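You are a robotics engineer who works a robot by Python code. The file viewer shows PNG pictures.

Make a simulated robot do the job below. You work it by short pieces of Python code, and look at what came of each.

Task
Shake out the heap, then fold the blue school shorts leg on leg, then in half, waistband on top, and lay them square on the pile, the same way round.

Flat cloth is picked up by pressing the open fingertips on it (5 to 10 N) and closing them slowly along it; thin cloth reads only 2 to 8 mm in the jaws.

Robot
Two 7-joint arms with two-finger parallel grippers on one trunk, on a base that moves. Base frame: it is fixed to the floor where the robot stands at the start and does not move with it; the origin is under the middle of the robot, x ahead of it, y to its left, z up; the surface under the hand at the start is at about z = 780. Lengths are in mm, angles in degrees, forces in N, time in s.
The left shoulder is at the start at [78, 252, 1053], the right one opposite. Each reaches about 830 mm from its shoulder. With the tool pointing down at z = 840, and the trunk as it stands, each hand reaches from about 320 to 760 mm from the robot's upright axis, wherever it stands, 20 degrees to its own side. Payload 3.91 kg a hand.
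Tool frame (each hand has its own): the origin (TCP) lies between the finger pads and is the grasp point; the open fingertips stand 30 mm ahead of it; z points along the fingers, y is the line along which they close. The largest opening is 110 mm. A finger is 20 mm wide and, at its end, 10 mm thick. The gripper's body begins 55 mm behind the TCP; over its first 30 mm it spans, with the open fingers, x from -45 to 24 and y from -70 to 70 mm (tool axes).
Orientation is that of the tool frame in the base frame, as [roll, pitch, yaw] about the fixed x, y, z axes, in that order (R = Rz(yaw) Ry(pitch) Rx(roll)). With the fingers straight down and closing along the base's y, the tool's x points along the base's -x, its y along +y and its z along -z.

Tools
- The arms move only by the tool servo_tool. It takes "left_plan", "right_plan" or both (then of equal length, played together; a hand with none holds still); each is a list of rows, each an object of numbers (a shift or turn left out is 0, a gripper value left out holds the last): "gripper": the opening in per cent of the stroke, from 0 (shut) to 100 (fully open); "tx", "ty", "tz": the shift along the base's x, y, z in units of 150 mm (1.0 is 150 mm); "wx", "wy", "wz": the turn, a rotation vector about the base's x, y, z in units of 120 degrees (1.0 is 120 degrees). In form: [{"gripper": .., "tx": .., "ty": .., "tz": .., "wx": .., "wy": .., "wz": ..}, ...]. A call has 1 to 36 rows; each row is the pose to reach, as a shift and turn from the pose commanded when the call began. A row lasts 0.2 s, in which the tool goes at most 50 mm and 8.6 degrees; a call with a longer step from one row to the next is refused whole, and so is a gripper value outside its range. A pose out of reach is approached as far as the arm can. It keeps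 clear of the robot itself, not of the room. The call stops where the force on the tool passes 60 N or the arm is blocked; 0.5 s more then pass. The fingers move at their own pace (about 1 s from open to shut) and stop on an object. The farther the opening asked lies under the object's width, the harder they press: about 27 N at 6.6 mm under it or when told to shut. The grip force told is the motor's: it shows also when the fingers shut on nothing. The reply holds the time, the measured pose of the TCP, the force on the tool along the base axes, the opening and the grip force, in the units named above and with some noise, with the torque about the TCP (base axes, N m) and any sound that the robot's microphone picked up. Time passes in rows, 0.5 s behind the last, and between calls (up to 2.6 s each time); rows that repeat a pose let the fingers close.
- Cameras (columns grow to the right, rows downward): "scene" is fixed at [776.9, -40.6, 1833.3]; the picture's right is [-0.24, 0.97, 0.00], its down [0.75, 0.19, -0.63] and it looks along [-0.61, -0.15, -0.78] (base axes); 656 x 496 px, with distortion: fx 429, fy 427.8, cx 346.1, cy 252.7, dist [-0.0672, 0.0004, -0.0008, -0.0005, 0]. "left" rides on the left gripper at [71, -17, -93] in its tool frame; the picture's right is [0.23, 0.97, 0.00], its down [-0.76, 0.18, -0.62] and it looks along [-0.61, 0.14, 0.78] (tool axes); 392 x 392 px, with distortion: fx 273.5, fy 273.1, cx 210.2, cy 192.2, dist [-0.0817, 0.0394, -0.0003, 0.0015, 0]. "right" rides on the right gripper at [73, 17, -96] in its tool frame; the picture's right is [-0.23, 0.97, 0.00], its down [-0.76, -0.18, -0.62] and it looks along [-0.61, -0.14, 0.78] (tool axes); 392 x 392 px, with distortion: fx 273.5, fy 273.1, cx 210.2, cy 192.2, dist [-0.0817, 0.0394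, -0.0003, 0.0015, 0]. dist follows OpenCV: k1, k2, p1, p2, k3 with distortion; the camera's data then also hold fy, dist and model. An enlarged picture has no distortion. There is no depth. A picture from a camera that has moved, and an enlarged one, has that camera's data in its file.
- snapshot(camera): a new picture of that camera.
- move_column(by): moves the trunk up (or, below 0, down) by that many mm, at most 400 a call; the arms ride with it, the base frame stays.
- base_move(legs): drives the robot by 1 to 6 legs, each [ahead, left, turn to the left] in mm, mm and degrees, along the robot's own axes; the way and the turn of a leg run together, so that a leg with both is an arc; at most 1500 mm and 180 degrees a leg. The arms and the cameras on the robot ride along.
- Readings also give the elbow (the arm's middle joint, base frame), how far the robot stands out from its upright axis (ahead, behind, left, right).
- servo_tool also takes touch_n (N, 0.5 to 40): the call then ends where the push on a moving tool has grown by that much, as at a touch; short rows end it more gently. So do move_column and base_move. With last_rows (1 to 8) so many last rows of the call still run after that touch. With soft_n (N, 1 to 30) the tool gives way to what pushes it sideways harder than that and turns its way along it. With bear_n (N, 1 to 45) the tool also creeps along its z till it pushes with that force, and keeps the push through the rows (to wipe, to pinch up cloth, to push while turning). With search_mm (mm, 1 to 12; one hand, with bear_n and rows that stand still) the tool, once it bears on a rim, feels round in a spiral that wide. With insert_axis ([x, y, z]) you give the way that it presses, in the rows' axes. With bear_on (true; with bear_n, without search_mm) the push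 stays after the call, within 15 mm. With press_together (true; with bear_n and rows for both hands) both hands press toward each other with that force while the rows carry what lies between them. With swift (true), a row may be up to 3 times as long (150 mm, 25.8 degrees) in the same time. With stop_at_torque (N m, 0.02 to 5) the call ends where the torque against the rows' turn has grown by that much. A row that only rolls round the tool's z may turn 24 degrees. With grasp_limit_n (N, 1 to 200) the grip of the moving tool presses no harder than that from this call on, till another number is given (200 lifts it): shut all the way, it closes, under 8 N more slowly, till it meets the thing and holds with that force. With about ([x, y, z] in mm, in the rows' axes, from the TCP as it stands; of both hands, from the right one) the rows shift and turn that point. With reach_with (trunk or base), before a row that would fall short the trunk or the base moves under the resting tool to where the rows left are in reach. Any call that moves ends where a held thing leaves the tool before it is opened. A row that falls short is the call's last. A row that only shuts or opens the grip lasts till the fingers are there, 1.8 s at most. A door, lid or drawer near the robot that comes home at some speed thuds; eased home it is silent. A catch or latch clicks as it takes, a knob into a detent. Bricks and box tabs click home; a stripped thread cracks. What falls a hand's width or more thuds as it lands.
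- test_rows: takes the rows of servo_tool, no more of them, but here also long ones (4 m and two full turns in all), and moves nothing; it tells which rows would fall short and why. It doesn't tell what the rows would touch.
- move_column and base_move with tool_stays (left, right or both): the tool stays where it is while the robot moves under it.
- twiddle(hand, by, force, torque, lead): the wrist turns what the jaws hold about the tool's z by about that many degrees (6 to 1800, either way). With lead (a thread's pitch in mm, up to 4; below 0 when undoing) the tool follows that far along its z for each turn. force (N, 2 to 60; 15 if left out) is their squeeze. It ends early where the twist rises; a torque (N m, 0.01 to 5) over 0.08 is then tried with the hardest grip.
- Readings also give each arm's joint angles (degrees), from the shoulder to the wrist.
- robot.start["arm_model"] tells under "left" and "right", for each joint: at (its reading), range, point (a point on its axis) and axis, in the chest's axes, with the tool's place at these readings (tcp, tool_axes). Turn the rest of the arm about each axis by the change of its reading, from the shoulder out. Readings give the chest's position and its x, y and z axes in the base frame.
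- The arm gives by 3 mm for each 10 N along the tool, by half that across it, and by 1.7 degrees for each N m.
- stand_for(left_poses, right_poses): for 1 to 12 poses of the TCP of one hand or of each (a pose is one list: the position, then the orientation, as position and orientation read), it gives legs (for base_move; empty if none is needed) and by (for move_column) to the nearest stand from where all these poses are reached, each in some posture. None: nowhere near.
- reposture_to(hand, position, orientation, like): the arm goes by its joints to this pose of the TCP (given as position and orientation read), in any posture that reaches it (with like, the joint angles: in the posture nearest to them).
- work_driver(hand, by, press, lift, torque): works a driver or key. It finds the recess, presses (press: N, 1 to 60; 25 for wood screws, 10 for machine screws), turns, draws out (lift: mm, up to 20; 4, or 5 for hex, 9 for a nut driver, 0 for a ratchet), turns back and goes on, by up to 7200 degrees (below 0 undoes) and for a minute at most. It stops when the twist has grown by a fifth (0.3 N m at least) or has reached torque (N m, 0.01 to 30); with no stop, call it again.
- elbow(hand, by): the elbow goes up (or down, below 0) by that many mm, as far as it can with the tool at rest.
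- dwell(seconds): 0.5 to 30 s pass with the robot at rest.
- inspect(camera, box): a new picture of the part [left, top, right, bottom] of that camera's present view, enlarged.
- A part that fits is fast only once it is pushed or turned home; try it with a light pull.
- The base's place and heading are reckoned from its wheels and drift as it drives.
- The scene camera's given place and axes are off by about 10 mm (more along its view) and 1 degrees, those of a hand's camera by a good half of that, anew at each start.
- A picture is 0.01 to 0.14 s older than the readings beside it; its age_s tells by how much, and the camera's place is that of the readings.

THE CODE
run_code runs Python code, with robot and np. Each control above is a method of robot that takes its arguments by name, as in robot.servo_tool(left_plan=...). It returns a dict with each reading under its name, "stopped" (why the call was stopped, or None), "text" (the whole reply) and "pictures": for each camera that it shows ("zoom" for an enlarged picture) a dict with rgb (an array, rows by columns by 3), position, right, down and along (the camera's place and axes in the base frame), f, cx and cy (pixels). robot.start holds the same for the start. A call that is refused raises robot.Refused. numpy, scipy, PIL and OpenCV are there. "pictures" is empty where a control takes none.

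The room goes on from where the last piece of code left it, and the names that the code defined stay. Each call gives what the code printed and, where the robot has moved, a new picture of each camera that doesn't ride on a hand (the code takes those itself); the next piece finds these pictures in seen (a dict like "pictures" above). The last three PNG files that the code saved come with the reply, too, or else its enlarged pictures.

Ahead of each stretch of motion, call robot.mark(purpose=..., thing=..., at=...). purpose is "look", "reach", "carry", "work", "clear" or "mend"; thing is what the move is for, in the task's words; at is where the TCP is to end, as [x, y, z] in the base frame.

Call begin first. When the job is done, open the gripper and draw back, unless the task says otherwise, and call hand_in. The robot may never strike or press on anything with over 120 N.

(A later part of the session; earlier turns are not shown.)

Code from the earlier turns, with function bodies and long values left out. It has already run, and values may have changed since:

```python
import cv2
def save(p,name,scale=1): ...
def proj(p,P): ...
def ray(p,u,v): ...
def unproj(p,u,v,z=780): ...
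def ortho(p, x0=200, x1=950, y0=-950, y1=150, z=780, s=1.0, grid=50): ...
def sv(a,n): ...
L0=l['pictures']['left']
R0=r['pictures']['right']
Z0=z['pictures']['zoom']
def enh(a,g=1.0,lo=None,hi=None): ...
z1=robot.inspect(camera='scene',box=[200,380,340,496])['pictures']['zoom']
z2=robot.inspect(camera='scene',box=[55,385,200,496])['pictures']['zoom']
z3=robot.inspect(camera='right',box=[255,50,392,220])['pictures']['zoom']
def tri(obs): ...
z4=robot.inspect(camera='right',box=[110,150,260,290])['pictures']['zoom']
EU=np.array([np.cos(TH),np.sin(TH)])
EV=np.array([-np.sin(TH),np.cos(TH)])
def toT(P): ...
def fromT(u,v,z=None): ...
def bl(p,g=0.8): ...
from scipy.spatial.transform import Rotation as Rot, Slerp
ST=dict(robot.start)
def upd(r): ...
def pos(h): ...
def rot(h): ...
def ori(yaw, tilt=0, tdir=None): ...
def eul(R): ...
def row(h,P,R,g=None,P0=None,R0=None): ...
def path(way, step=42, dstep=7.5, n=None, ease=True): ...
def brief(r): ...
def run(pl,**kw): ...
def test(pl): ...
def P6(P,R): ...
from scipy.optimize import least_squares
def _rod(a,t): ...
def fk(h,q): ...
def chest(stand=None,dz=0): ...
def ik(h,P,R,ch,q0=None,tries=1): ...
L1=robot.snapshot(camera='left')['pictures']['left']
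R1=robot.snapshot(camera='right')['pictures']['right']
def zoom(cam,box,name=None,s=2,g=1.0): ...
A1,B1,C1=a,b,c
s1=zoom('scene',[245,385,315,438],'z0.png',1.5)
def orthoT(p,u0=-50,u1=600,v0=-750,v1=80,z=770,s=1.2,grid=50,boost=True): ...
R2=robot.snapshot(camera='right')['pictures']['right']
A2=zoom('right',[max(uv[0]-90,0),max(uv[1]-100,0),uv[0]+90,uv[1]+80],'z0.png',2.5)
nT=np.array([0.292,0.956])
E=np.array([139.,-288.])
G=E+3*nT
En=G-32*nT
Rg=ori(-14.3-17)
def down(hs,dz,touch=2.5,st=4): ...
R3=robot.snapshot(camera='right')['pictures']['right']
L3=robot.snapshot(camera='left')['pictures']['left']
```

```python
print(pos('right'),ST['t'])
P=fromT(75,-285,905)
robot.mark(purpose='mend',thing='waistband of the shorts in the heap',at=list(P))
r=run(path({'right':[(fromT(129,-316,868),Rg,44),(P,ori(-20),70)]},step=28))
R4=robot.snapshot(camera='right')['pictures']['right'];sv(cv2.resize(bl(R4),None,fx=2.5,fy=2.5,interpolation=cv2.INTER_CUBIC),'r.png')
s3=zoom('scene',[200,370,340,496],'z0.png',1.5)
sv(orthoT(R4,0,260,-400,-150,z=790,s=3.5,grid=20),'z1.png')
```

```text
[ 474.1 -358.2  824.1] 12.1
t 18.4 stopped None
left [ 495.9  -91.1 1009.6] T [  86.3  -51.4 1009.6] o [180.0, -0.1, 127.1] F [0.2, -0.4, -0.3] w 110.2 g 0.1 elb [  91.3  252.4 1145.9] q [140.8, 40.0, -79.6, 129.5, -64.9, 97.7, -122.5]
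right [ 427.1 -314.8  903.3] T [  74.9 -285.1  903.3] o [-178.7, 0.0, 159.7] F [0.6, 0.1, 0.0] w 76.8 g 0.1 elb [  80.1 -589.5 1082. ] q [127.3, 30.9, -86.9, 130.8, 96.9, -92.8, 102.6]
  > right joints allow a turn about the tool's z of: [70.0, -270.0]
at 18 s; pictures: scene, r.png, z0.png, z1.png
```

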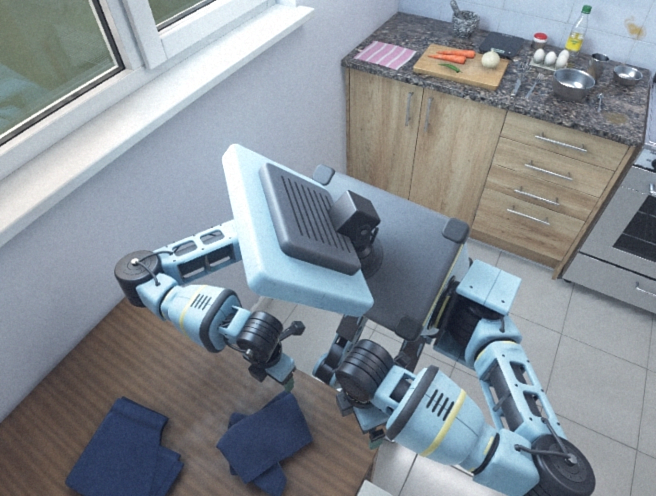

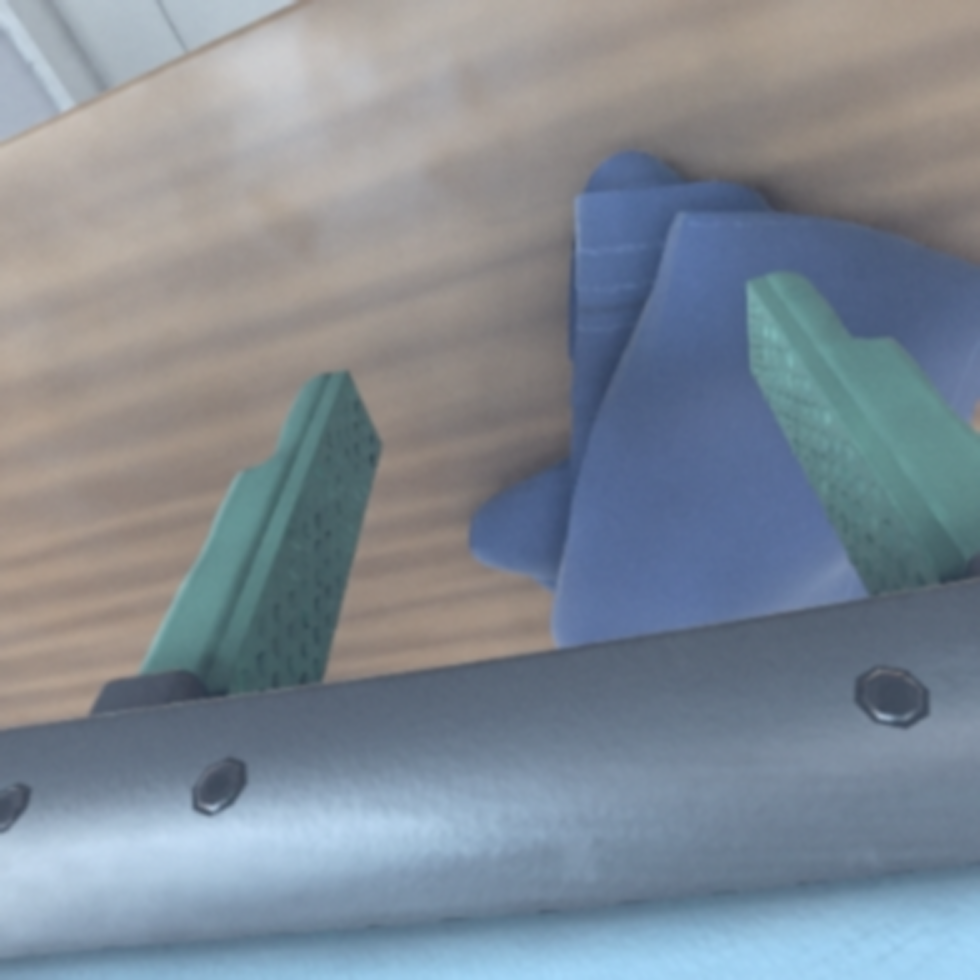

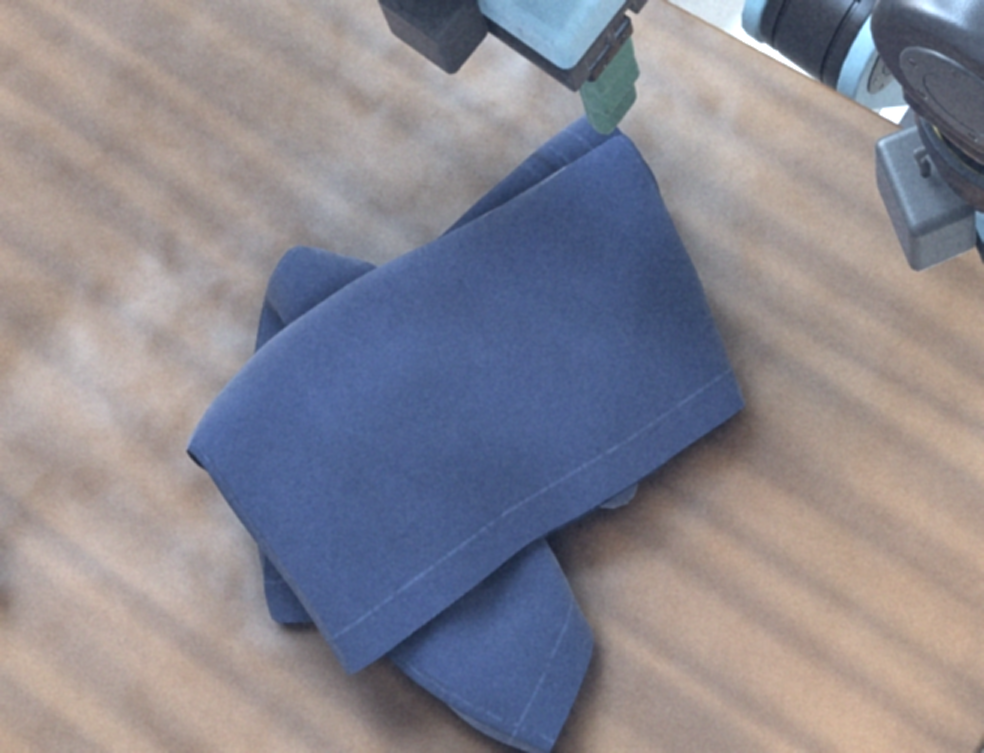

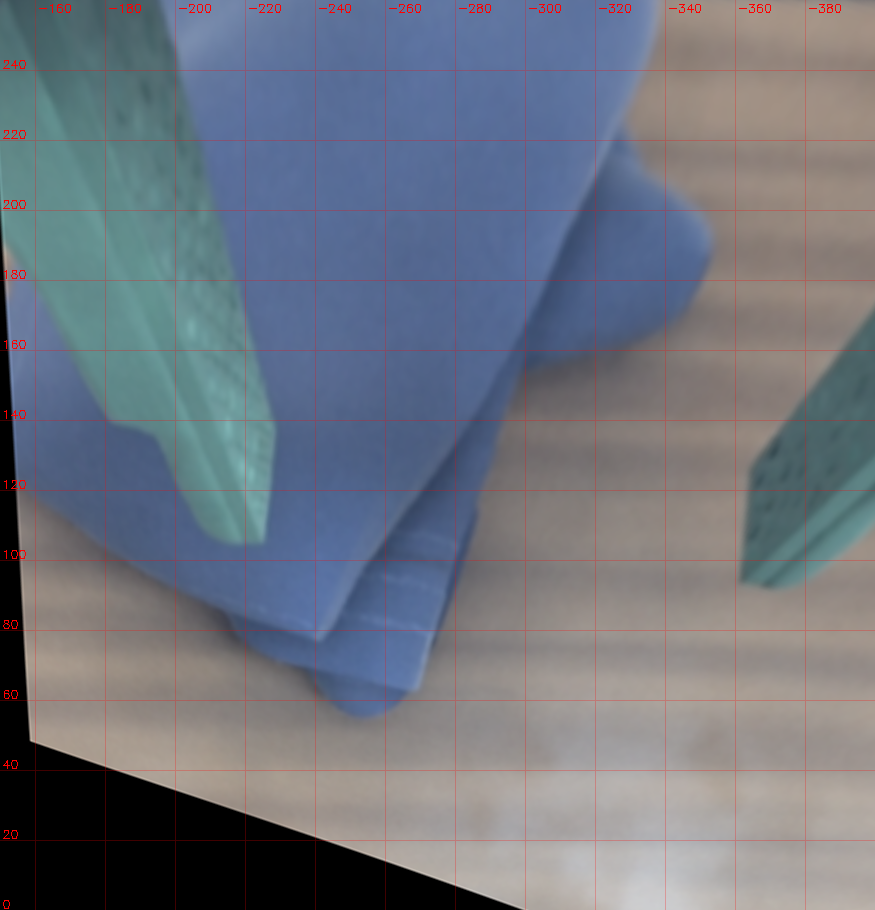

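```python
CAM={'left':dict(position=np.array([71.,-17,-93])),'right':dict(position=np.array([73.,17,-96]))}
def incam(p,P,R):
    Ri=R.inv();o=dict(p);o['position']=Ri.apply(np.asarray(p['position'])-P)
    for k in('right','down','along'):o[k]=Ri.apply(np.asarray(p[k]))
    return o
L4=robot.snapshot(camera='left')['pictures']['left']
TL=incam(L4,pos('left'),rot('left'));TR=incam(R4,pos('right'),rot('right'))
print(TL['position'],TR['position'])
def tips(w): return np.array([[10,-w/2,30],[-10,-w/2,30],[10,w/2,30],[-10,w/2,30]],float)
for w,ob in [(110.2,np.array([(219,311),(249,369),(669,208),(668,280)])/2),(76.8,np.array([(277,297),(306,358),(599,224),(599,292)])/2),(47.9,np.array([(416,356),(445,432),(669,298),(673,372)])/2.5)]:
    print(w,np.round(proj(TR,tips(w)),1).tolist(),ob.tolist())
print('L',np.round(proj(TL,tips(110.2)),1).tolist(),(np.array([(207,236),(206,297),(596,321),(569,374)])/2).tolist())
B4=zoom('left',[90,100,210,240],'z0.png',2.5)
sv(orthoT(s3,30,330,-350,-80,z=800,s=3,grid=20),'z1.png')
sv(orthoT(B4,30,330,-350,-80,z=800,s=3,grid=20),'z2.png')
```

```text
[ 71.54981304 -16.47344138 -93.3752643 ] [ 73.07763877  16.98185831 -95.10975345]
110.2 [[107.9, 161.0], [123.1, 189.3], [317.0, 117.1], [316.9, 152.1]] [[109.5, 155.5], [124.5, 184.5], [334.5, 104.0], [334.0, 140.0]]
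76.8 [[136.3, 154.7], [149.7, 184.1], [282.6, 124.0], [285.3, 158.0]] [[138.5, 148.5], [153.0, 179.0], [299.5, 112.0], [299.5, 146.0]]
47.9 [[161.9, 149.2], [173.7, 179.4], [253.4, 130.0], [258.4, 163.1]] [[166.4, 142.4], [178.0, 172.8], [267.6, 119.2], [269.2, 148.8]]
L [[103.0, 115.5], [103.1, 151.0], [315.4, 160.3], [299.7, 189.1]] [[103.5, 118.0], [103.0, 148.5], [298.0, 160.5], [284.5, 187.0]]
at 18 s; pictures: z0.png, z1.png, z2.png
```

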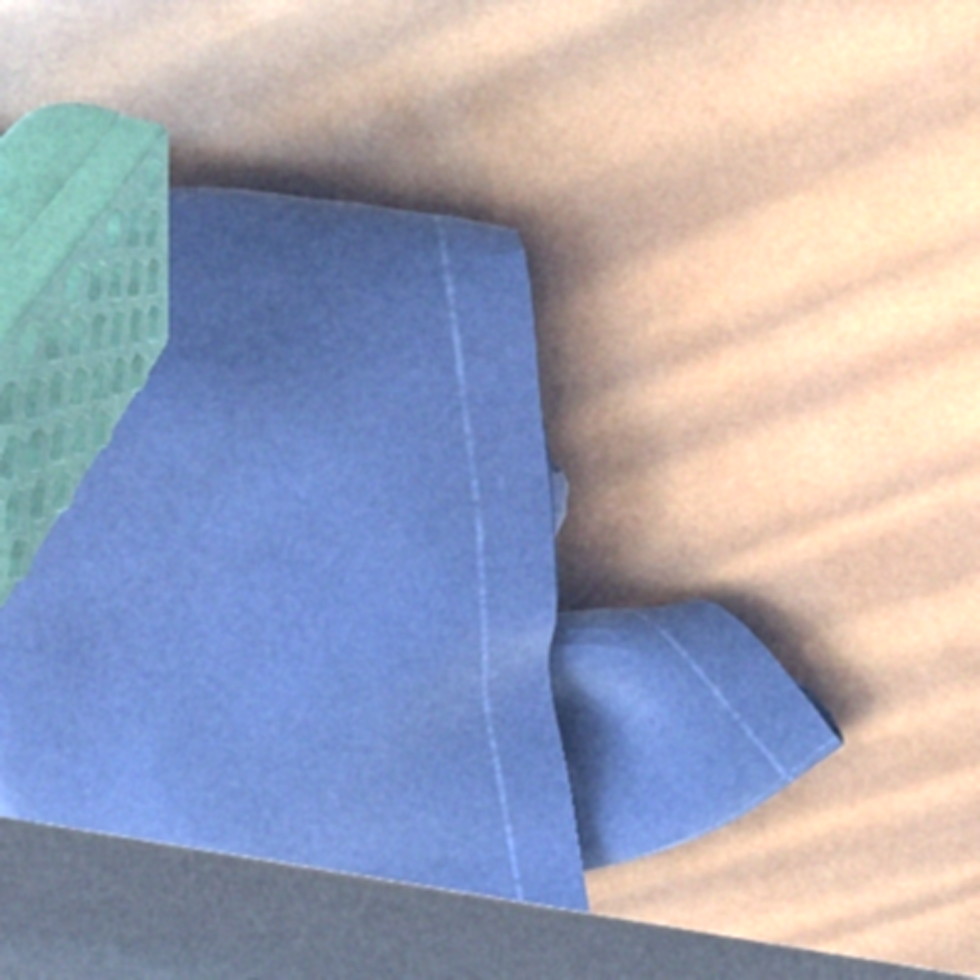

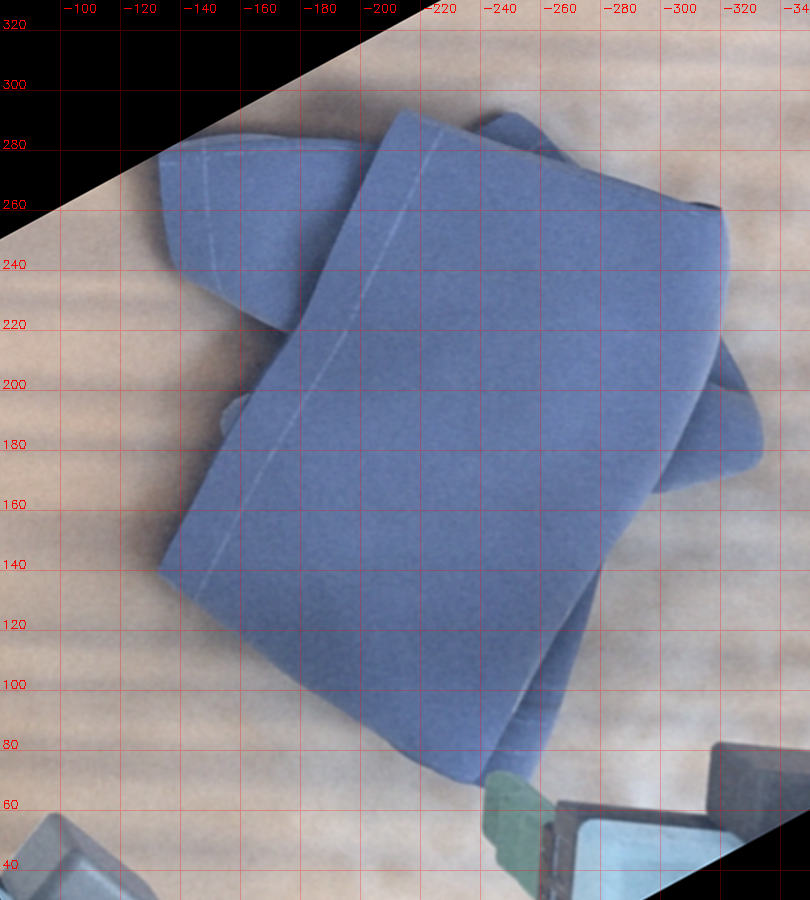

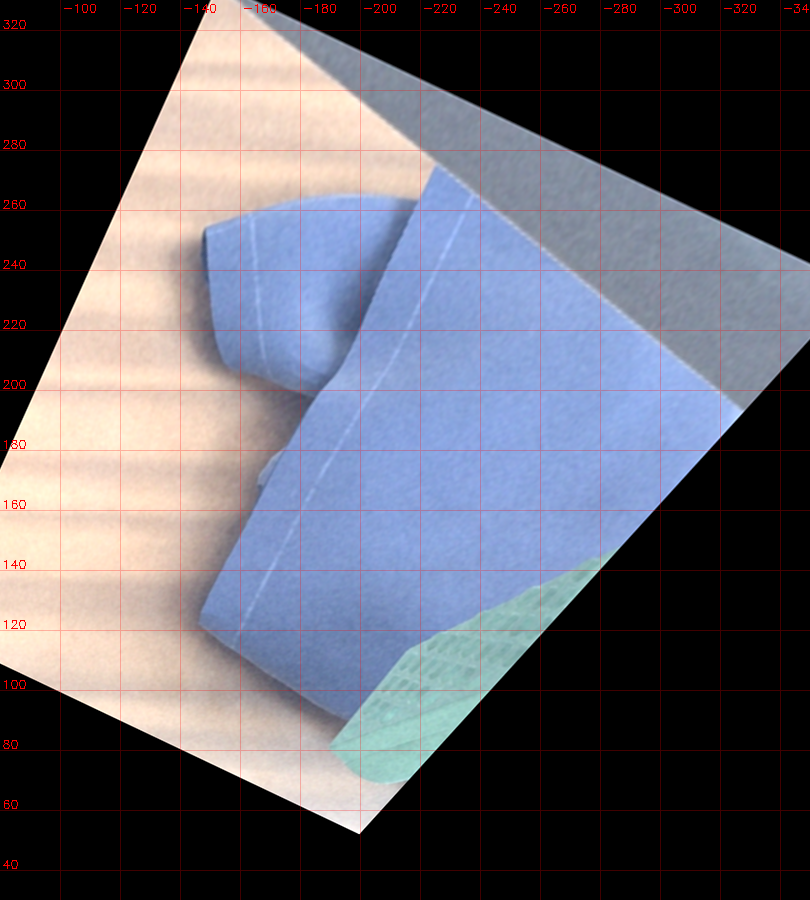

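```python
def corr(p,c):
    # c: shift (right,down,along) mm and turn (deg) in the camera's own axes
    A=np.array([p['right'],p['down'],p['along']],float).T;U,_,Vt=np.linalg.svd(A);A=U@Vt
    o=dict(p);o['position']=np.asarray(p['position'])+A@c[:3]
    B=A@Rot.from_rotvec(np.radians(c[3:6])).as_matrix()
    o['right'],o['down'],o['along']=B.T
    return o
FR=[(110.2,np.array([(219,311),(249,369),(669,208),(668,280)])/2),(76.8,np.array([(277,297),(306,358),(599,224),(599,292)])/2),(47.9,np.array([(416,356),(445,432),(669,298),(673,372)])/2.5)]
FL=[(110.2,np.array([(207,236),(206,297),(596,321),(569,374)])/2)]
TR0=incam(R0,np.array(robot.start['right_position']),Rot.from_euler('xyz',robot.start['right_orientation'],degrees=True))
TL0=incam(L0,np.array(robot.start['left_position']),Rot.from_euler('xyz',robot.start['left_orientation'],degrees=True))
print(TR0['position'],TL0['position'])
# point tracks: (camera key, picture, u, v, after base move?)
TRK={
'wbL':[('s',z2,762/1.5,207/1.5,0),('r',z4,418/2,207/2,0),('r',R1,145/2,337/2,1)],
'wbLlow':[('s',z2,779/1.5,213/1.5,0),('r',z4,414/2,170/2,0),('r',R1,151/2,316/2,1)],
'hem1':[('s',z2,851/1.5,446/1.5,0),('r',z4,659/2,306/2,0),('r',R1,247/2,424/2,1)],
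'hem2':[('s',z2,868/1.5,500/1.5,0),('r',z4,705/2,321/2,0),('r',R1,267/2,440/2,1)],
'corner':[('s',Z0,640,297,0),('l',L0,421/2,91/2,0)],
'HA1':[('s',z1,788/1.5,428/1.5,0),('l',L0,172/2,209/2,0),('l',B1,745/2.5,277/2.5,1),('r',A1,920/2.5,585/2.5,1)],
'HB':[('s',z1,560/1.5,751/1.5,0),('l',B1,940/2.5,703/2.5,1),('r',A1,578/2.5,883/2.5,1)],
'HA2':[('s',z1,358/1.5,702/1.5,0),('r',A1,362/2.5,905/2.5,1),('r',z3,340/1.5,517/1.5,0)],
'white':[('s',Z0,596,406,0),('l',L0,337/2,287/2,0),('l',L1,527/2,192/2,1)],
'st3':[('r',A2,568/2.5,313/2.5,1),('r',A1,619/2.5,252/2.5,1),('s',s1,465/1.5,195/1.5,0)],
'wbc':[('r',A2,455/2.5,510/2.5,1),('r',A1,448/2.5,238/2.5,1),('r',z3,255/1.5,192/1.5,0)],
'HA1b':[('s',s3,743/1.5,408/1.5,0),('l',B4,521/2.5,230/2.5,1)],
'HBb':[('s',s3,549/1.5,752/1.5,0),('l',B4,843/2.5,742/2.5,1)],
}
names=list(TRK)
def odo(p,o):
    # before-move frame error: pictures taken before the base move get shifted into the present frame
    q=dict(p);Rz=Rot.from_euler('z',o[2],degrees=True);q['position']=Rz.apply(p['position'])+[o[0],o[1],0]
    for k in('right','down','along'):q[k]=Rz.apply(p[k])
    return q
def res(x):
    c={'l':x[0:6],'r':x[6:12],'s':x[12:18]};o=x[18:21];g=x[21:24];X=x[24:].reshape(-1,3);out=[]
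    for T,k,F in((TR0,'r',FR),(TL0,'l',FL)):
        for w,ob in F:
            t=np.array([[g[0],-w/2-g[2],g[1]],[-g[0],-w/2-g[2],g[1]],[g[0],w/2+g[2],g[1]],[-g[0],w/2+g[2],g[1]]])
            out+=list(((proj(corr(T,c[k]),t)-ob)/1.2).ravel())
    for i,n in enumerate(names):
        for k,p,u,v,aft in TRK[n]:
            q=corr(p,c[k])
            if k!='s' and not aft:q=odo(q,o)
            d=np.linalg.norm(X[i]-q['position']);out+=list((proj(q,X[i])-[u,v])/q['f']*d/2.0)
    for k,st,sr in(('l',6,.6),('r',6,.6),('s',10,1.)): out+=list(c[k]/np.array([st,st,st*1.6,sr,sr,sr]))
    out+=list(o/np.array([3,3,.3]))+list((g-[9.5,30,0])/np.array([1,1,.7]))
    return np.array(out)
X0=np.array([tri([(p,u,v) for k,p,u,v,a in TRK[n]])[0] for n in names])
sol=least_squares(res,np.r_[np.zeros(21),9.5,30,0,X0.ravel()],loss='soft_l1')
x=sol.x;CC={'left':x[0:6],'right':x[6:12],'scene':x[12:18]}
np.set_printoptions(precision=1,suppress=True,linewidth=160)
print(CC,x[18:24],np.sqrt(np.mean(sol.fun**2)),np.abs(sol.fun).max())
for n,X in zip(names,x[24:].reshape(-1,3)):print(n,toT(X))
```

```text
[ 73.10011753  16.90922508 -94.97610712] [ 70.98590357 -16.13816332 -93.49717203]
{'left': array([  2.6,   0.3, -14.8,  -0.6,   0.8,  -0.4]), 'right': array([-5.3,  3.8,  9.4,  0.3,  0.2,  0.9]), 'scene': array([ 0.2, -2.8,  1.6,  0.4, -0.8, -0.2])} [ 2.1 -3.8 -0.1  9.4 30.1  0.6] 0.6492514659395444 3.411451487971841
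wbL [ 267.8 -486.4  794.6]
wbLlow [ 264.9 -489.4  775.2]
hem1 [ 316.9 -398.9  789.3]
hem2 [ 327.4 -380.4  787.3]
corner [ -2.5 -10.4 772.6]
HA1 [ 145.2 -133.1  783.1]
HB [ 274.4 -147.2  787.4]
HA2 [ 295.4 -210.4  804.4]
white [150.2  -1.5 778. ]
st3 [  99.2 -271.8  813.3]
wbc [ 121.9 -292.   782.7]
HA1b [ 133.7 -151.7  778.9]
HBb [ 275.8 -149.8  785.7]
at 18 s; pictures: none, as the robot has not moved
```

```python
ZT=775.
def snap(cam,name=None,s=2):
    p=corr(robot.snapshot(camera=cam)['pictures'][cam],CC[cam])
    if name: sv(cv2.resize(bl(p),None,fx=s,fy=s,interpolation=cv2.INTER_CUBIC),name)
    return p
def zoom(cam,box,name=None,s=2,g=1.0):
    p=corr(robot.inspect(camera=cam,box=[int(b) for b in box])['pictures']['zoom'],CC[cam])
    if name: sv(cv2.resize(bl(p,g),None,fx=s,fy=s,interpolation=cv2.INTER_CUBIC),name)
    return p
def oT(yaw,tilt=0,tdir=None): return ori(yaw-14.3,tilt,None if tdir is None else tdir-14.3)
robot.mark(purpose='reach',thing='hem corner of the shorts in the heap',at=list(fromT(135,-165,890)))
r=upd(robot.move_column(by=150));brief(r);print(r['chest position'],r['chest axes'],r['trunk travel left (down, up)'])
```

```text
t 20.8 stopped None
left [ 496.7  -90.7 1157.9] T [  86.9  -50.8 1157.9] o [-179.8, -0.1, 127.1] F [-0.1, -0.4, 0.0] w 110.2 g 0.0 elb [  82.9  225.5 1210. ] q [104.5, 33.9, -59.6, 123.1, -75.7, 115.1, -123.4]
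right [ 427.2 -315.  1051.3] T [  75.  -285.3 1051.3] o [-179.0, -0.5, 160.0] F [0.1, 0.1, -0.2] w 76.8 g 0.1 elb [  43.2 -582.5 1180.1] q [100.4, 30.0, -76.7, 123.6, 90.5, -102.5, 95.0]
[138.7, -122.9, 1217.9] [[0.9064, -0.2922, -0.3049], [0.3068, 0.9518, 0.0], [0.2902, -0.0936, 0.9524]] [-468.0, 47.0]
at 21 s; pictures: scene
```

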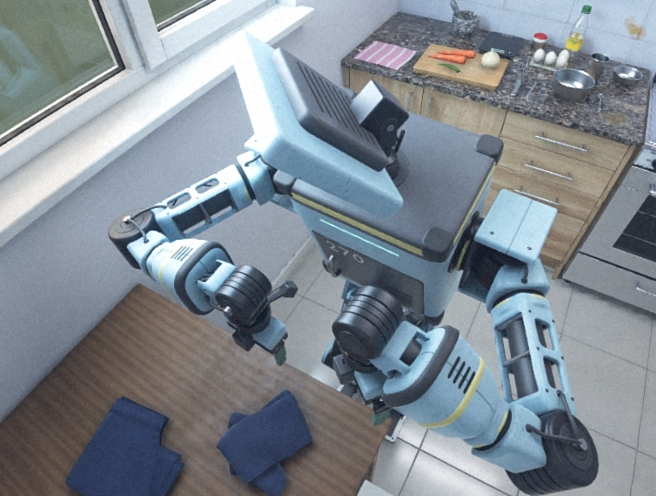

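```python
ch=chest()
for P,R in [(fromT(135,-165,890),oT(56,6,-34)),(fromT(140,-165,805),oT(56,6,-34)),(fromT(150,-170,1370),oT(56,6,-34)),(fromT(150,-170,1370),oT(56,45,-34)),(fromT(150,-170,1370),oT(90,-45)),(fromT(150,-170,1370),oT(90,-80)),(fromT(150,-170,1370),oT(120,-60))]:
    print('L',ik('left',P,R,ch))
for P,R in [(fromT(120,-430,1060),oT(60,45)),(fromT(150,-420,1060),oT(90,60)),(fromT(150,-230,1000),oT(90,90)),(fromT(150,-230,1000),oT(60,80)),(fromT(150,-230,1000),oT(90,45)),(fromT(150,-230,1000),oT(30,80))]:
    print('R',ik('right',P,R,ch))
pl=path({'left':[(fromT(105,-90,1020),oT(10),70),(fromT(135,-160,890),oT(56,6,-34),50)],'right':[(fromT(130,-370,1065),oT(35,25),70),(fromT(170,-420,1080),oT(75,50),70)]})
print(len(pl['left_plan']));_=test(pl)
```

```text
L (np.float64(0.0036975410541222596), array([  72.,   19.,  -73.,  107., -127.,   99.,  -42.]), array([  54.3,  143.7, 1028. ]))
L (np.float64(0.003998468665968082), array([  65.,   18.,  -76.,   98., -135.,   89.,  -48.]), array([ 29.2, 140.1, 994.4]))
L (np.float64(0.003538832983387113), array([143.,  11., -76.,  74., -64., 112., -48.]), array([  52. ,   98.1, 1408.7]))
L (np.float64(0.003255498767291151), array([ 122.,   18.,  -49.,  108., -103.,  106.,  -35.]), array([  95.8,  139.7, 1312. ]))
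L (np.float64(0.004042542412352092), array([125.,  28., -59.,  93., -62.,  82.,  -9.]), array([  78.3,  196.9, 1314.5]))
L (np.float64(0.00649278815791526), array([110.,  41., -57., 110., -56.,  43., -17.]), array([  61.6,  262. , 1237.2]))
L (np.float64(0.008005901571382795), array([113.,  29., -45., 115., -97.,  79.,  32.]), array([  89.8,  202.2, 1260.1]))
R (np.float64(0.008877708347623938), array([ 86.,  79., -70., 130.,  99., -48., -18.]), array([-179.7, -749.2, 1187.8]))
R (np.float64(0.036344700738991556), array([ 60.,  60., -38., 106., 123., -73., -62.]), array([-125.1, -709.6, 1092.1]))
R (np.float64(0.0332644007174801), array([ 40.,  26., -31., 102., 114., -60., -71.]), array([-117.2, -561.3,  937.4]))
R (np.float64(0.006360058153262584), array([ 64.,  49., -74., 124.,  20., -12.,  37.]), array([ -84.9, -665.8, 1050.8]))
R (np.float64(0.006767971172256679), array([ 76.,  37., -65., 111.,  90., -63., -30.]), array([ -14.5, -619. , 1076. ]))
R (np.float64(0.007281356433068812), array([  82.,   40., -103.,  133.,  -27.,  -63.,   92.]), array([ -16.4, -627.6, 1085.8]))
14
every row is in reach
at 21 s; pictures: scene
```

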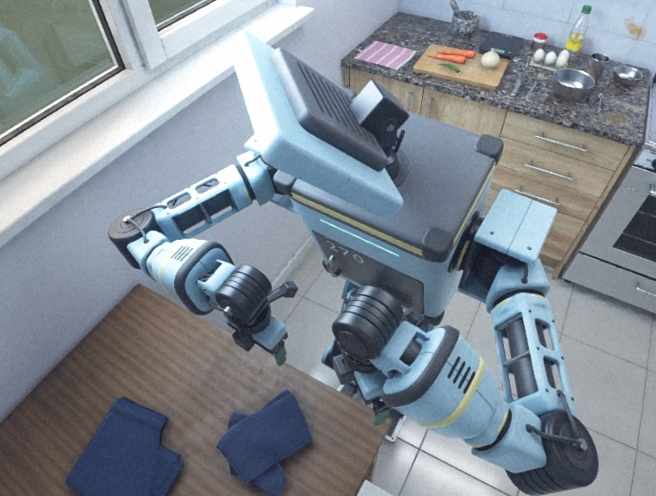

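```python
print(ik('right',fromT(210,-390,1080),oT(85,35),ch))
RgL=oT(56,6,-34)
pl=path({'left':[(fromT(105,-90,1020),oT(10),70),(fromT(135,-160,885),RgL,50)],'right':[(fromT(150,-350,1065),oT(40,15),70),(fromT(210,-390,1080),oT(85,35),70)]})
r=run(pl)
L5=snap('left','l.png',2.5);R5=snap('right','r.png',2)
sv(orthoT(L5,60,230,-260,-90,z=779,s=5,grid=10),'z1.png')
```

```text
(np.float64(0.005955896670387099), array([ 84.,  48., -52., 100., 100., -85., -40.]), array([ -35.5, -667. , 1129.8]))
t 24.4 stopped None
left [ 515.6 -208.7  885.8] T [ 134.4 -160.5  885.8] o [-174.3, -0.1, -138.3] F [-0.1, -0.4, 0.1] w 55.1 g 0.1 elb [  87.   156.3 1101. ] q [87.4, 21.7, -91.3, 106.8, -115.2, 83.8, -34.3]
right [ 531.4 -449.1 1081.7] T [ 209.1 -389.5 1081.7] o [179.9, 35.5, -109.4] F [0.2, 0.8, -0.2] w 76.8 g 0.1 elb [ -40.5 -679.1 1163.1] q [92.0, 51.2, -64.5, 100.4, 106.2, -78.0, -41.9]
  > left joints allow a turn about the tool's z of: [140.0, -230.0]
  > right joints allow a turn about the tool's z of: [220.0, -130.0]
at 24 s; pictures: scene, l.png, r.png, z1.png
```

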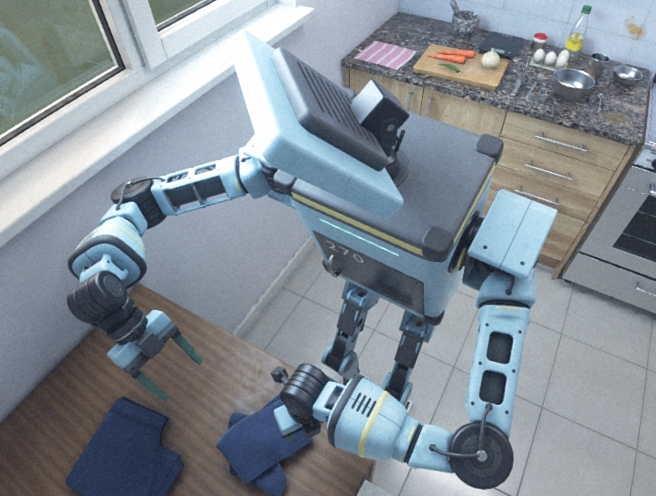

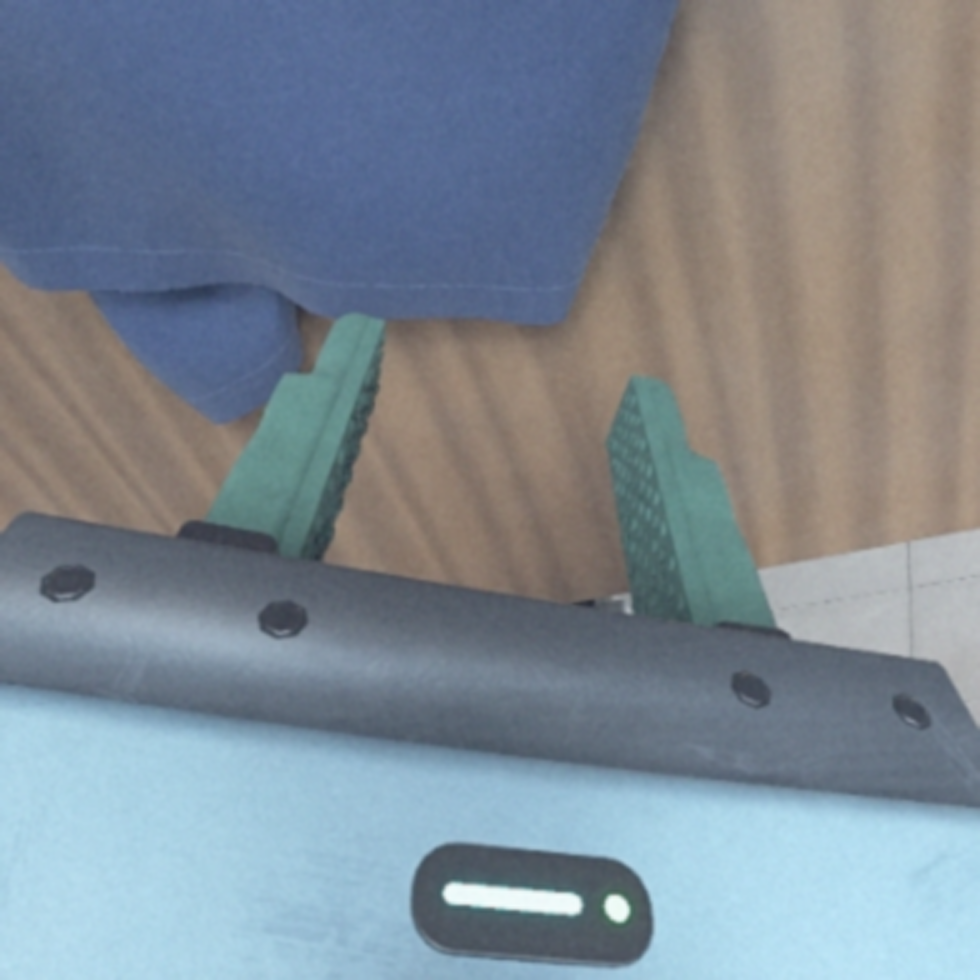

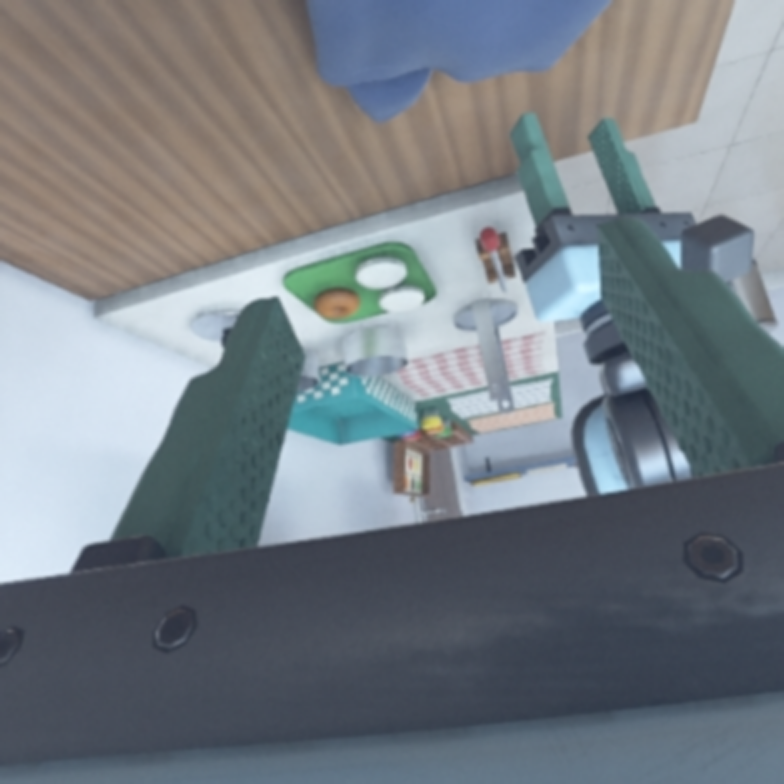

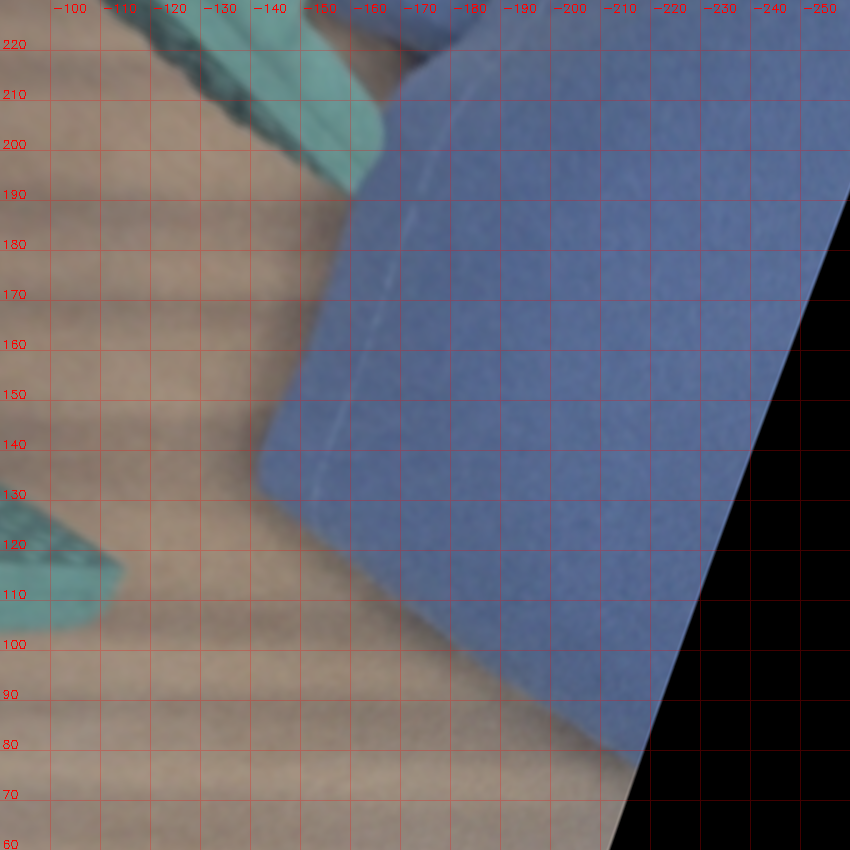

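```python
X,e=tri([(L5,563/2.5,323/2.5),(corr(B4,CC['left']),521/2.5,230/2.5),(corr(s3,CC['scene']),743/1.5,408/1.5),(R5,611/2,1/2)]);print(toT(X),e)
X,e=tri([(L5,563/2.5,323/2.5),(corr(B4,CC['left']),521/2.5,230/2.5)]);print(toT(X),e)
X,e=tri([(L5,572/2.5,289/2.5),(corr(B4,CC['left']),438/2.5,217/2.5)]);print(toT(X),e)
X,e=tri([(L5,220/2.5,424/2.5),(corr(B4,CC['left']),843/2.5,742/2.5),(R5,385/2,122/2)]);print('HB',toT(X),e)
print('far left corner',toT(unproj(R5,95/2,301/2,775)),'near left',toT(unproj(R5,697/2,121/2,775)))
```

```text
[ 120.4 -155.3  778.2] [18.2 13.7 13.  41.9]
[ 129.9 -145.9  792. ] [0.8 0.8]
[ 121.8 -157.2  794.7] [2.3 2.3]
HB [ 267.9 -147.6  789.2] [2.3 4.  3.8]
far left corner [684. -26. 775.] near left [ -3.2 -15.9 775. ]
at 24 s; pictures: none, as the robot has not moved
```

```python
hd=-35.;din=np.array([np.cos(np.radians(hd)),np.sin(np.radians(hd))]);dse=np.array([din[1],-din[0]])
RgL=oT(hd+90,48,hd);zax=RgL.apply([0,0,1])
edge=np.array([130.,-146])+17*dse
tipG=edge+27*din;tipE=edge-3*din
def tcp_for_tip(uv,z,R): return fromT(uv[0],uv[1],z)-30*R.apply([0,0,1])
PE=tcp_for_tip(tipE,811,RgL);print(toT(PE))
robot.mark(purpose='reach',thing='hem corner of the shorts in the heap',at=list(tcp_for_tip(tipG,797,RgL)))
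r=run(path({'left':[(PE+[0,0,22]-8*np.r_[din[0]*EU+din[1]*EV,0],oT(hd+90,40,hd),34),(PE,RgL,34)]},step=25))
r=down(['left'],24,1.5,3)
L6=snap('left','l.png',2.5)
```

```text
[  99.5 -145.4  831.1]
t 26.2 stopped None
left [ 480.7 -179.4  857.3] T [  93.3 -140.7  857.3] o [-142.3, 0.0, -139.1] F [0.0, -0.1, 0.2] w 37.1 g 0.0 elb [  69.2  210.6 1102.9] q [88.4, 31.0, -114.3, 127.9, -164.2, 68.6, -3.3]
right [ 531.4 -448.8 1081.7] T [ 209.  -389.2 1081.7] o [179.9, 35.5, -109.5] F [0.0, 0.5, 0.2] w 76.8 g 0.1 elb [ -40.5 -679.1 1163.1] q [91.9, 51.2, -64.5, 100.4, 106.2, -77.9, -41.8]
  > left hand out of reach, approached as far as the arm can: row 6 (row 6: joint 5 at its end (1 is at the shoulder); short by 17.0 mm and 8.0 degrees)
  > left joints allow a turn about the tool's z of: [180.0, -190.0]
t 27.3 stopped None
left [ 481.4 -180.2  852. ] T [  94.2 -141.3  852. ] o [-142.8, 0.2, -139.1] F [-0.2, -0.4, 0.6] w 37.1 g 0.0 elb [  82.3  195.4 1124. ] q [93.6, 28.1, -120.4, 127.1, -163.9, 66.8, 2.5]
right [ 531.6 -449.1 1081.9] T [ 209.3 -389.5 1081.9] o [179.9, 35.5, -109.5] F [0.2, 0.5, -0.1] w 76.8 g 0.0 elb [ -40.5 -679.1 1163.1] q [92.0, 51.2, -64.5, 100.4, 106.2, -78.0, -41.8]
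  > left hand out of reach, approached as far as the arm can: row 3 (row 3: joint 5 at its end (1 is at the shoulder); short by 4.0 mm and 0.0 degrees)
  > left joints allow a turn about the tool's z of: [180.0, -190.0]
at 27 s; pictures: scene, l.png
```

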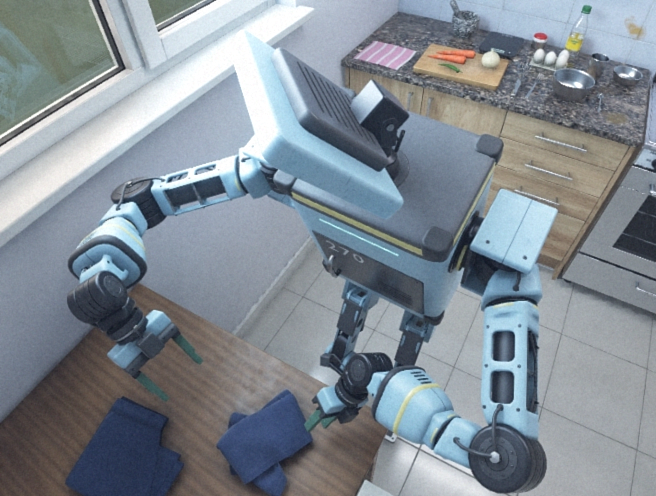

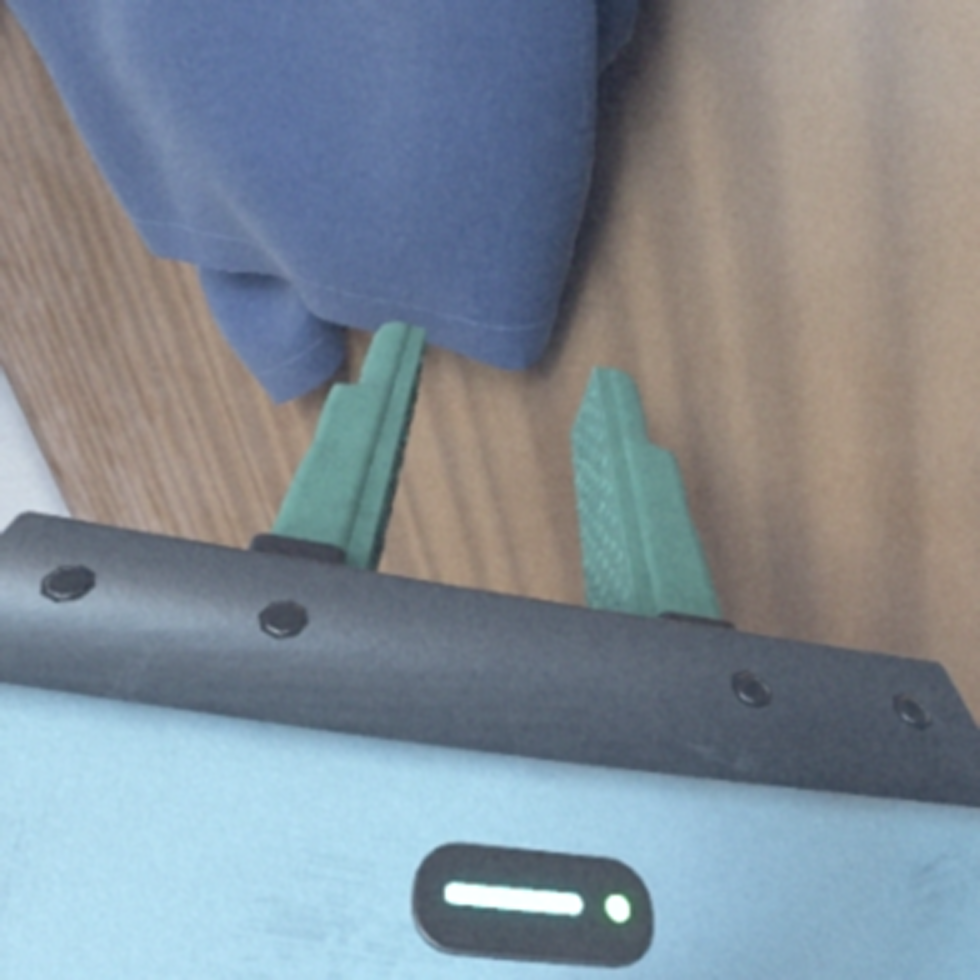

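```python
B4c=corr(B4,CC['left'])
for n,o in [('corner',[(L5,563/2.5,323/2.5),(B4c,521/2.5,230/2.5),(L6,528/2.5,369/2.5)]),('stitch',[(L5,572/2.5,289/2.5),(B4c,438/2.5,217/2.5),(L6,549/2.5,326/2.5)]),('HB',[(L5,220/2.5,424/2.5),(B4c,843/2.5,742/2.5),(L6,278/2.5,404/2.5)])]:
    X,e=tri(o);print(n,toT(X),e)
ch=chest()
for hd_ in(-35,-55,-75,-95):
    for t in(15,25,35,45):
        R=oT(hd_+90,t,hd_);e,q,el=ik('left',tcp_for_tip(tipG,795,R),R,ch);print(hd_,t,round(e),q,el)
```

```text
corner [ 130.  -146.3  791.9] [0.8 0.9 0.7]
stitch [ 121.6 -157.6  791.9] [3.3 1.8 1.9]
HB [ 267.5 -146.3  791.5] [2.1 3.  1. ]
-35 15 0 [  95.   18. -113.  105. -125.   61.  -22.] [ 100.9  139.3 1132.7]
-35 25 0 [  96.   20. -118.  111. -141.   58.   -9.] [  98.6  151.5 1133.6]
-35 35 0 [  92.   23. -120.  115. -159.   60.   -0.] [  89.4  167.3 1115.4]
-35 45 31 [  98.   19. -126.  115. -161.   59.    8.] [ 101.5  145.6 1140.4]
-55 15 0 [  98.   20. -116.  105. -119.   54.  -44.] [ 102.7  146.6 1146.8]
-55 25 0 [ 104.   20. -127.  110. -136.   41.  -27.] [ 105.7  152.1 1172.8]
-55 35 0 [ 100.   25. -128.  113. -157.   39.  -14.] [  96.3  177.5 1155. ]
-55 45 0 [  62.   38.  -87.  114. -161.   44.  -50.] [ -10.3  247.8 1011.9]
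-75 15 0 [  98.   21. -115.  102. -111.   50.  -72.] [ 101.2  153.6 1147.3]
-75 25 0 [ 117.   10. -144.  106. -131.   17.  -36.] [ 114.3  100.5 1240.7]
-75 35 0 [ 111.   19. -141.  108. -161.   16.  -16.] [ 109.1  147.8 1209.2]
-75 45 0 [  96.   32. -126.  108. -161.   15.  -35.] [  76.5  218.8 1138. ]
-95 15 0 [ 100.   20. -117.   98. -100.   48. -100.] [ 103.7  148.9 1155.1]
-95 25 0 [ 103.   23. -123.  100.  -95.   32. -105.] [ 101.3  167.4 1168.4]
-95 35 0 [  91.   31. -111.  100.  -93.   31. -118.] [  74.1  212.  1118.6]
-95 45 0 [ 108.   22. -141.   98. -161.   -9.  -37.] [ 103.4  168.1 1189.3]
at 27 s; pictures: none, as the robot has not moved
```

```python
RgL=oT(hd+90,12,hd)
tipG=edge+9*din
PG=tcp_for_tip(tipG,793,RgL)
robot.mark(purpose='reach',thing='hem corner of the shorts in the heap',at=list(PG-[0,0,12]))
pl=path({'left':[(PG+[0,0,28],oT(hd+90,18,hd),39),(PG,RgL,39)]},step=22)
t=robot.test_rows(**pl)['text'];print(t)
if 'every row' in t:
    r=run(pl)
    r=down(['left'],24,3,3)
    L7=snap('left','l.png',2.5)
```

```text
every row is in reach
t 28.9 stopped None
left [ 503.3 -206.2  822.4] T [ 121.9 -161.1  822.4] o [-167.9, -0.4, -139.4] F [0.0, -0.4, 0.4] w 42.8 g 0.1 elb [ 106.6  132.5 1157.2] q [100.2, 17.1, -119.2, 107.0, -120.3, 57.8, -19.1]
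right [ 531.4 -449.  1081.9] T [ 209.1 -389.4 1081.9] o [179.9, 35.5, -109.5] F [0.3, 0.5, 0.0] w 76.8 g 0.1 elb [ -40.5 -679.1 1163.1] q [91.9, 51.2, -64.5, 100.4, 106.2, -77.9, -41.8]
  > left joints allow a turn about the tool's z of: [170.0, -240.0]
t 30.4 stopped stopped in row 5 (left hand): the force on the tool changed by as much as was asked; the commanded pose now lies on the row's line, as far along as the tool got
left [ 503.8 -206.2  813.7] T [ 122.3 -161.   813.7] o [-167.8, -0.3, -139.4] F [0.4, -0.3, 0.7] w 42.8 g 0.3 elb [ 105.9  131.2 1151. ] q [99.2, 16.9, -119.5, 106.0, -121.2, 57.3, -19.2]
right [ 531.4 -449.  1081.9] T [ 209.1 -389.4 1081.9] o [179.9, 35.5, -109.5] F [0.3, 0.7, 0.1] w 76.8 g 0.0 elb [ -40.5 -679.1 1163.1] q [91.9, 51.2, -64.5, 100.4, 106.2, -77.9, -41.8]
  > left joints allow a turn about the tool's z of: [170.0, -240.0]
  > stopped in row 5 (left hand): the force on the tool changed by as much as was asked; the commanded pose now lies on the row's line, as far along as the tool got
at 30 s; pictures: scene, l.png
```

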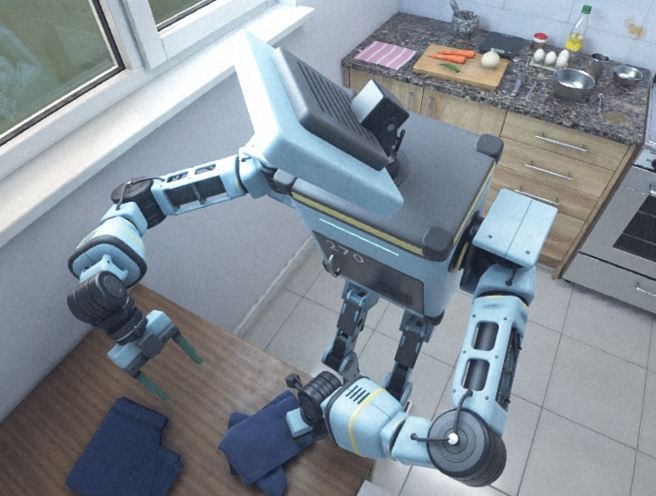

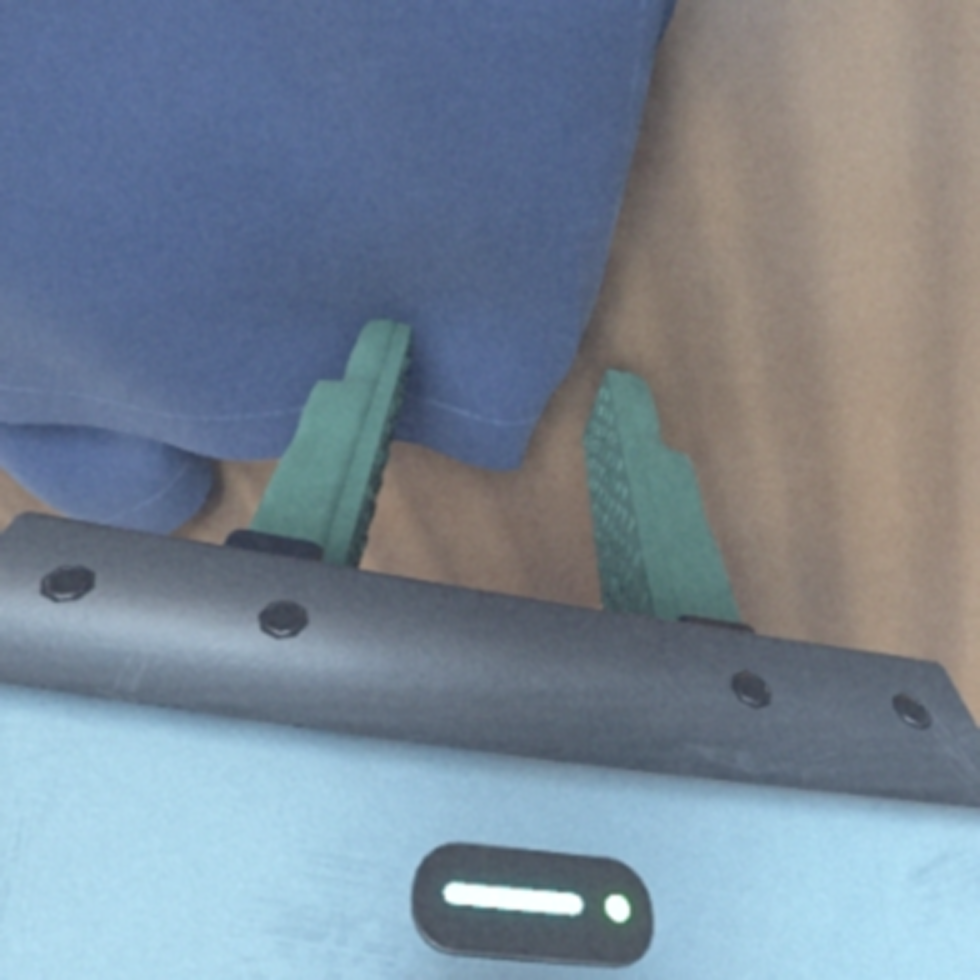

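```python
ZT=778.
def pinch(hs,g0,bear=6,n=8):
    gs=list(np.linspace(g0,0,n+1))+[0,0]
    return run({h+'_plan':[dict(gripper=float(g)) for g in gs] for h in hs},bear_n=bear)
robot.mark(purpose='reach',thing='hem corner of the shorts in the heap',at=list(pos('left')))
r=pinch(['left'],39)
L8=snap('left','l.png',2.5)
```

```text
t 38.3 stopped None
left [ 503.7 -206.8  809.4] T [ 122.4 -161.6  809.4] o [-168.1, 0.0, -139.3] F [0.2, 0.7, 5.8] w 7.1 g 8.2 elb [ 105.7  128.2 1147.9] q [98.6, 16.3, -119.6, 105.2, -121.2, 57.5, -19.3]
right [ 531.2 -449.  1082. ] T [ 208.9 -389.5 1082. ] o [179.9, 35.5, -109.5] F [0.2, 0.5, 0.0] w 76.8 g 0.1 elb [ -40.5 -679.1 1163.1] q [91.9, 51.2, -64.5, 100.4, 106.2, -77.9, -41.8]
  > left joints allow a turn about the tool's z of: [170.0, -240.0]
at 38 s; pictures: scene, l.png
```

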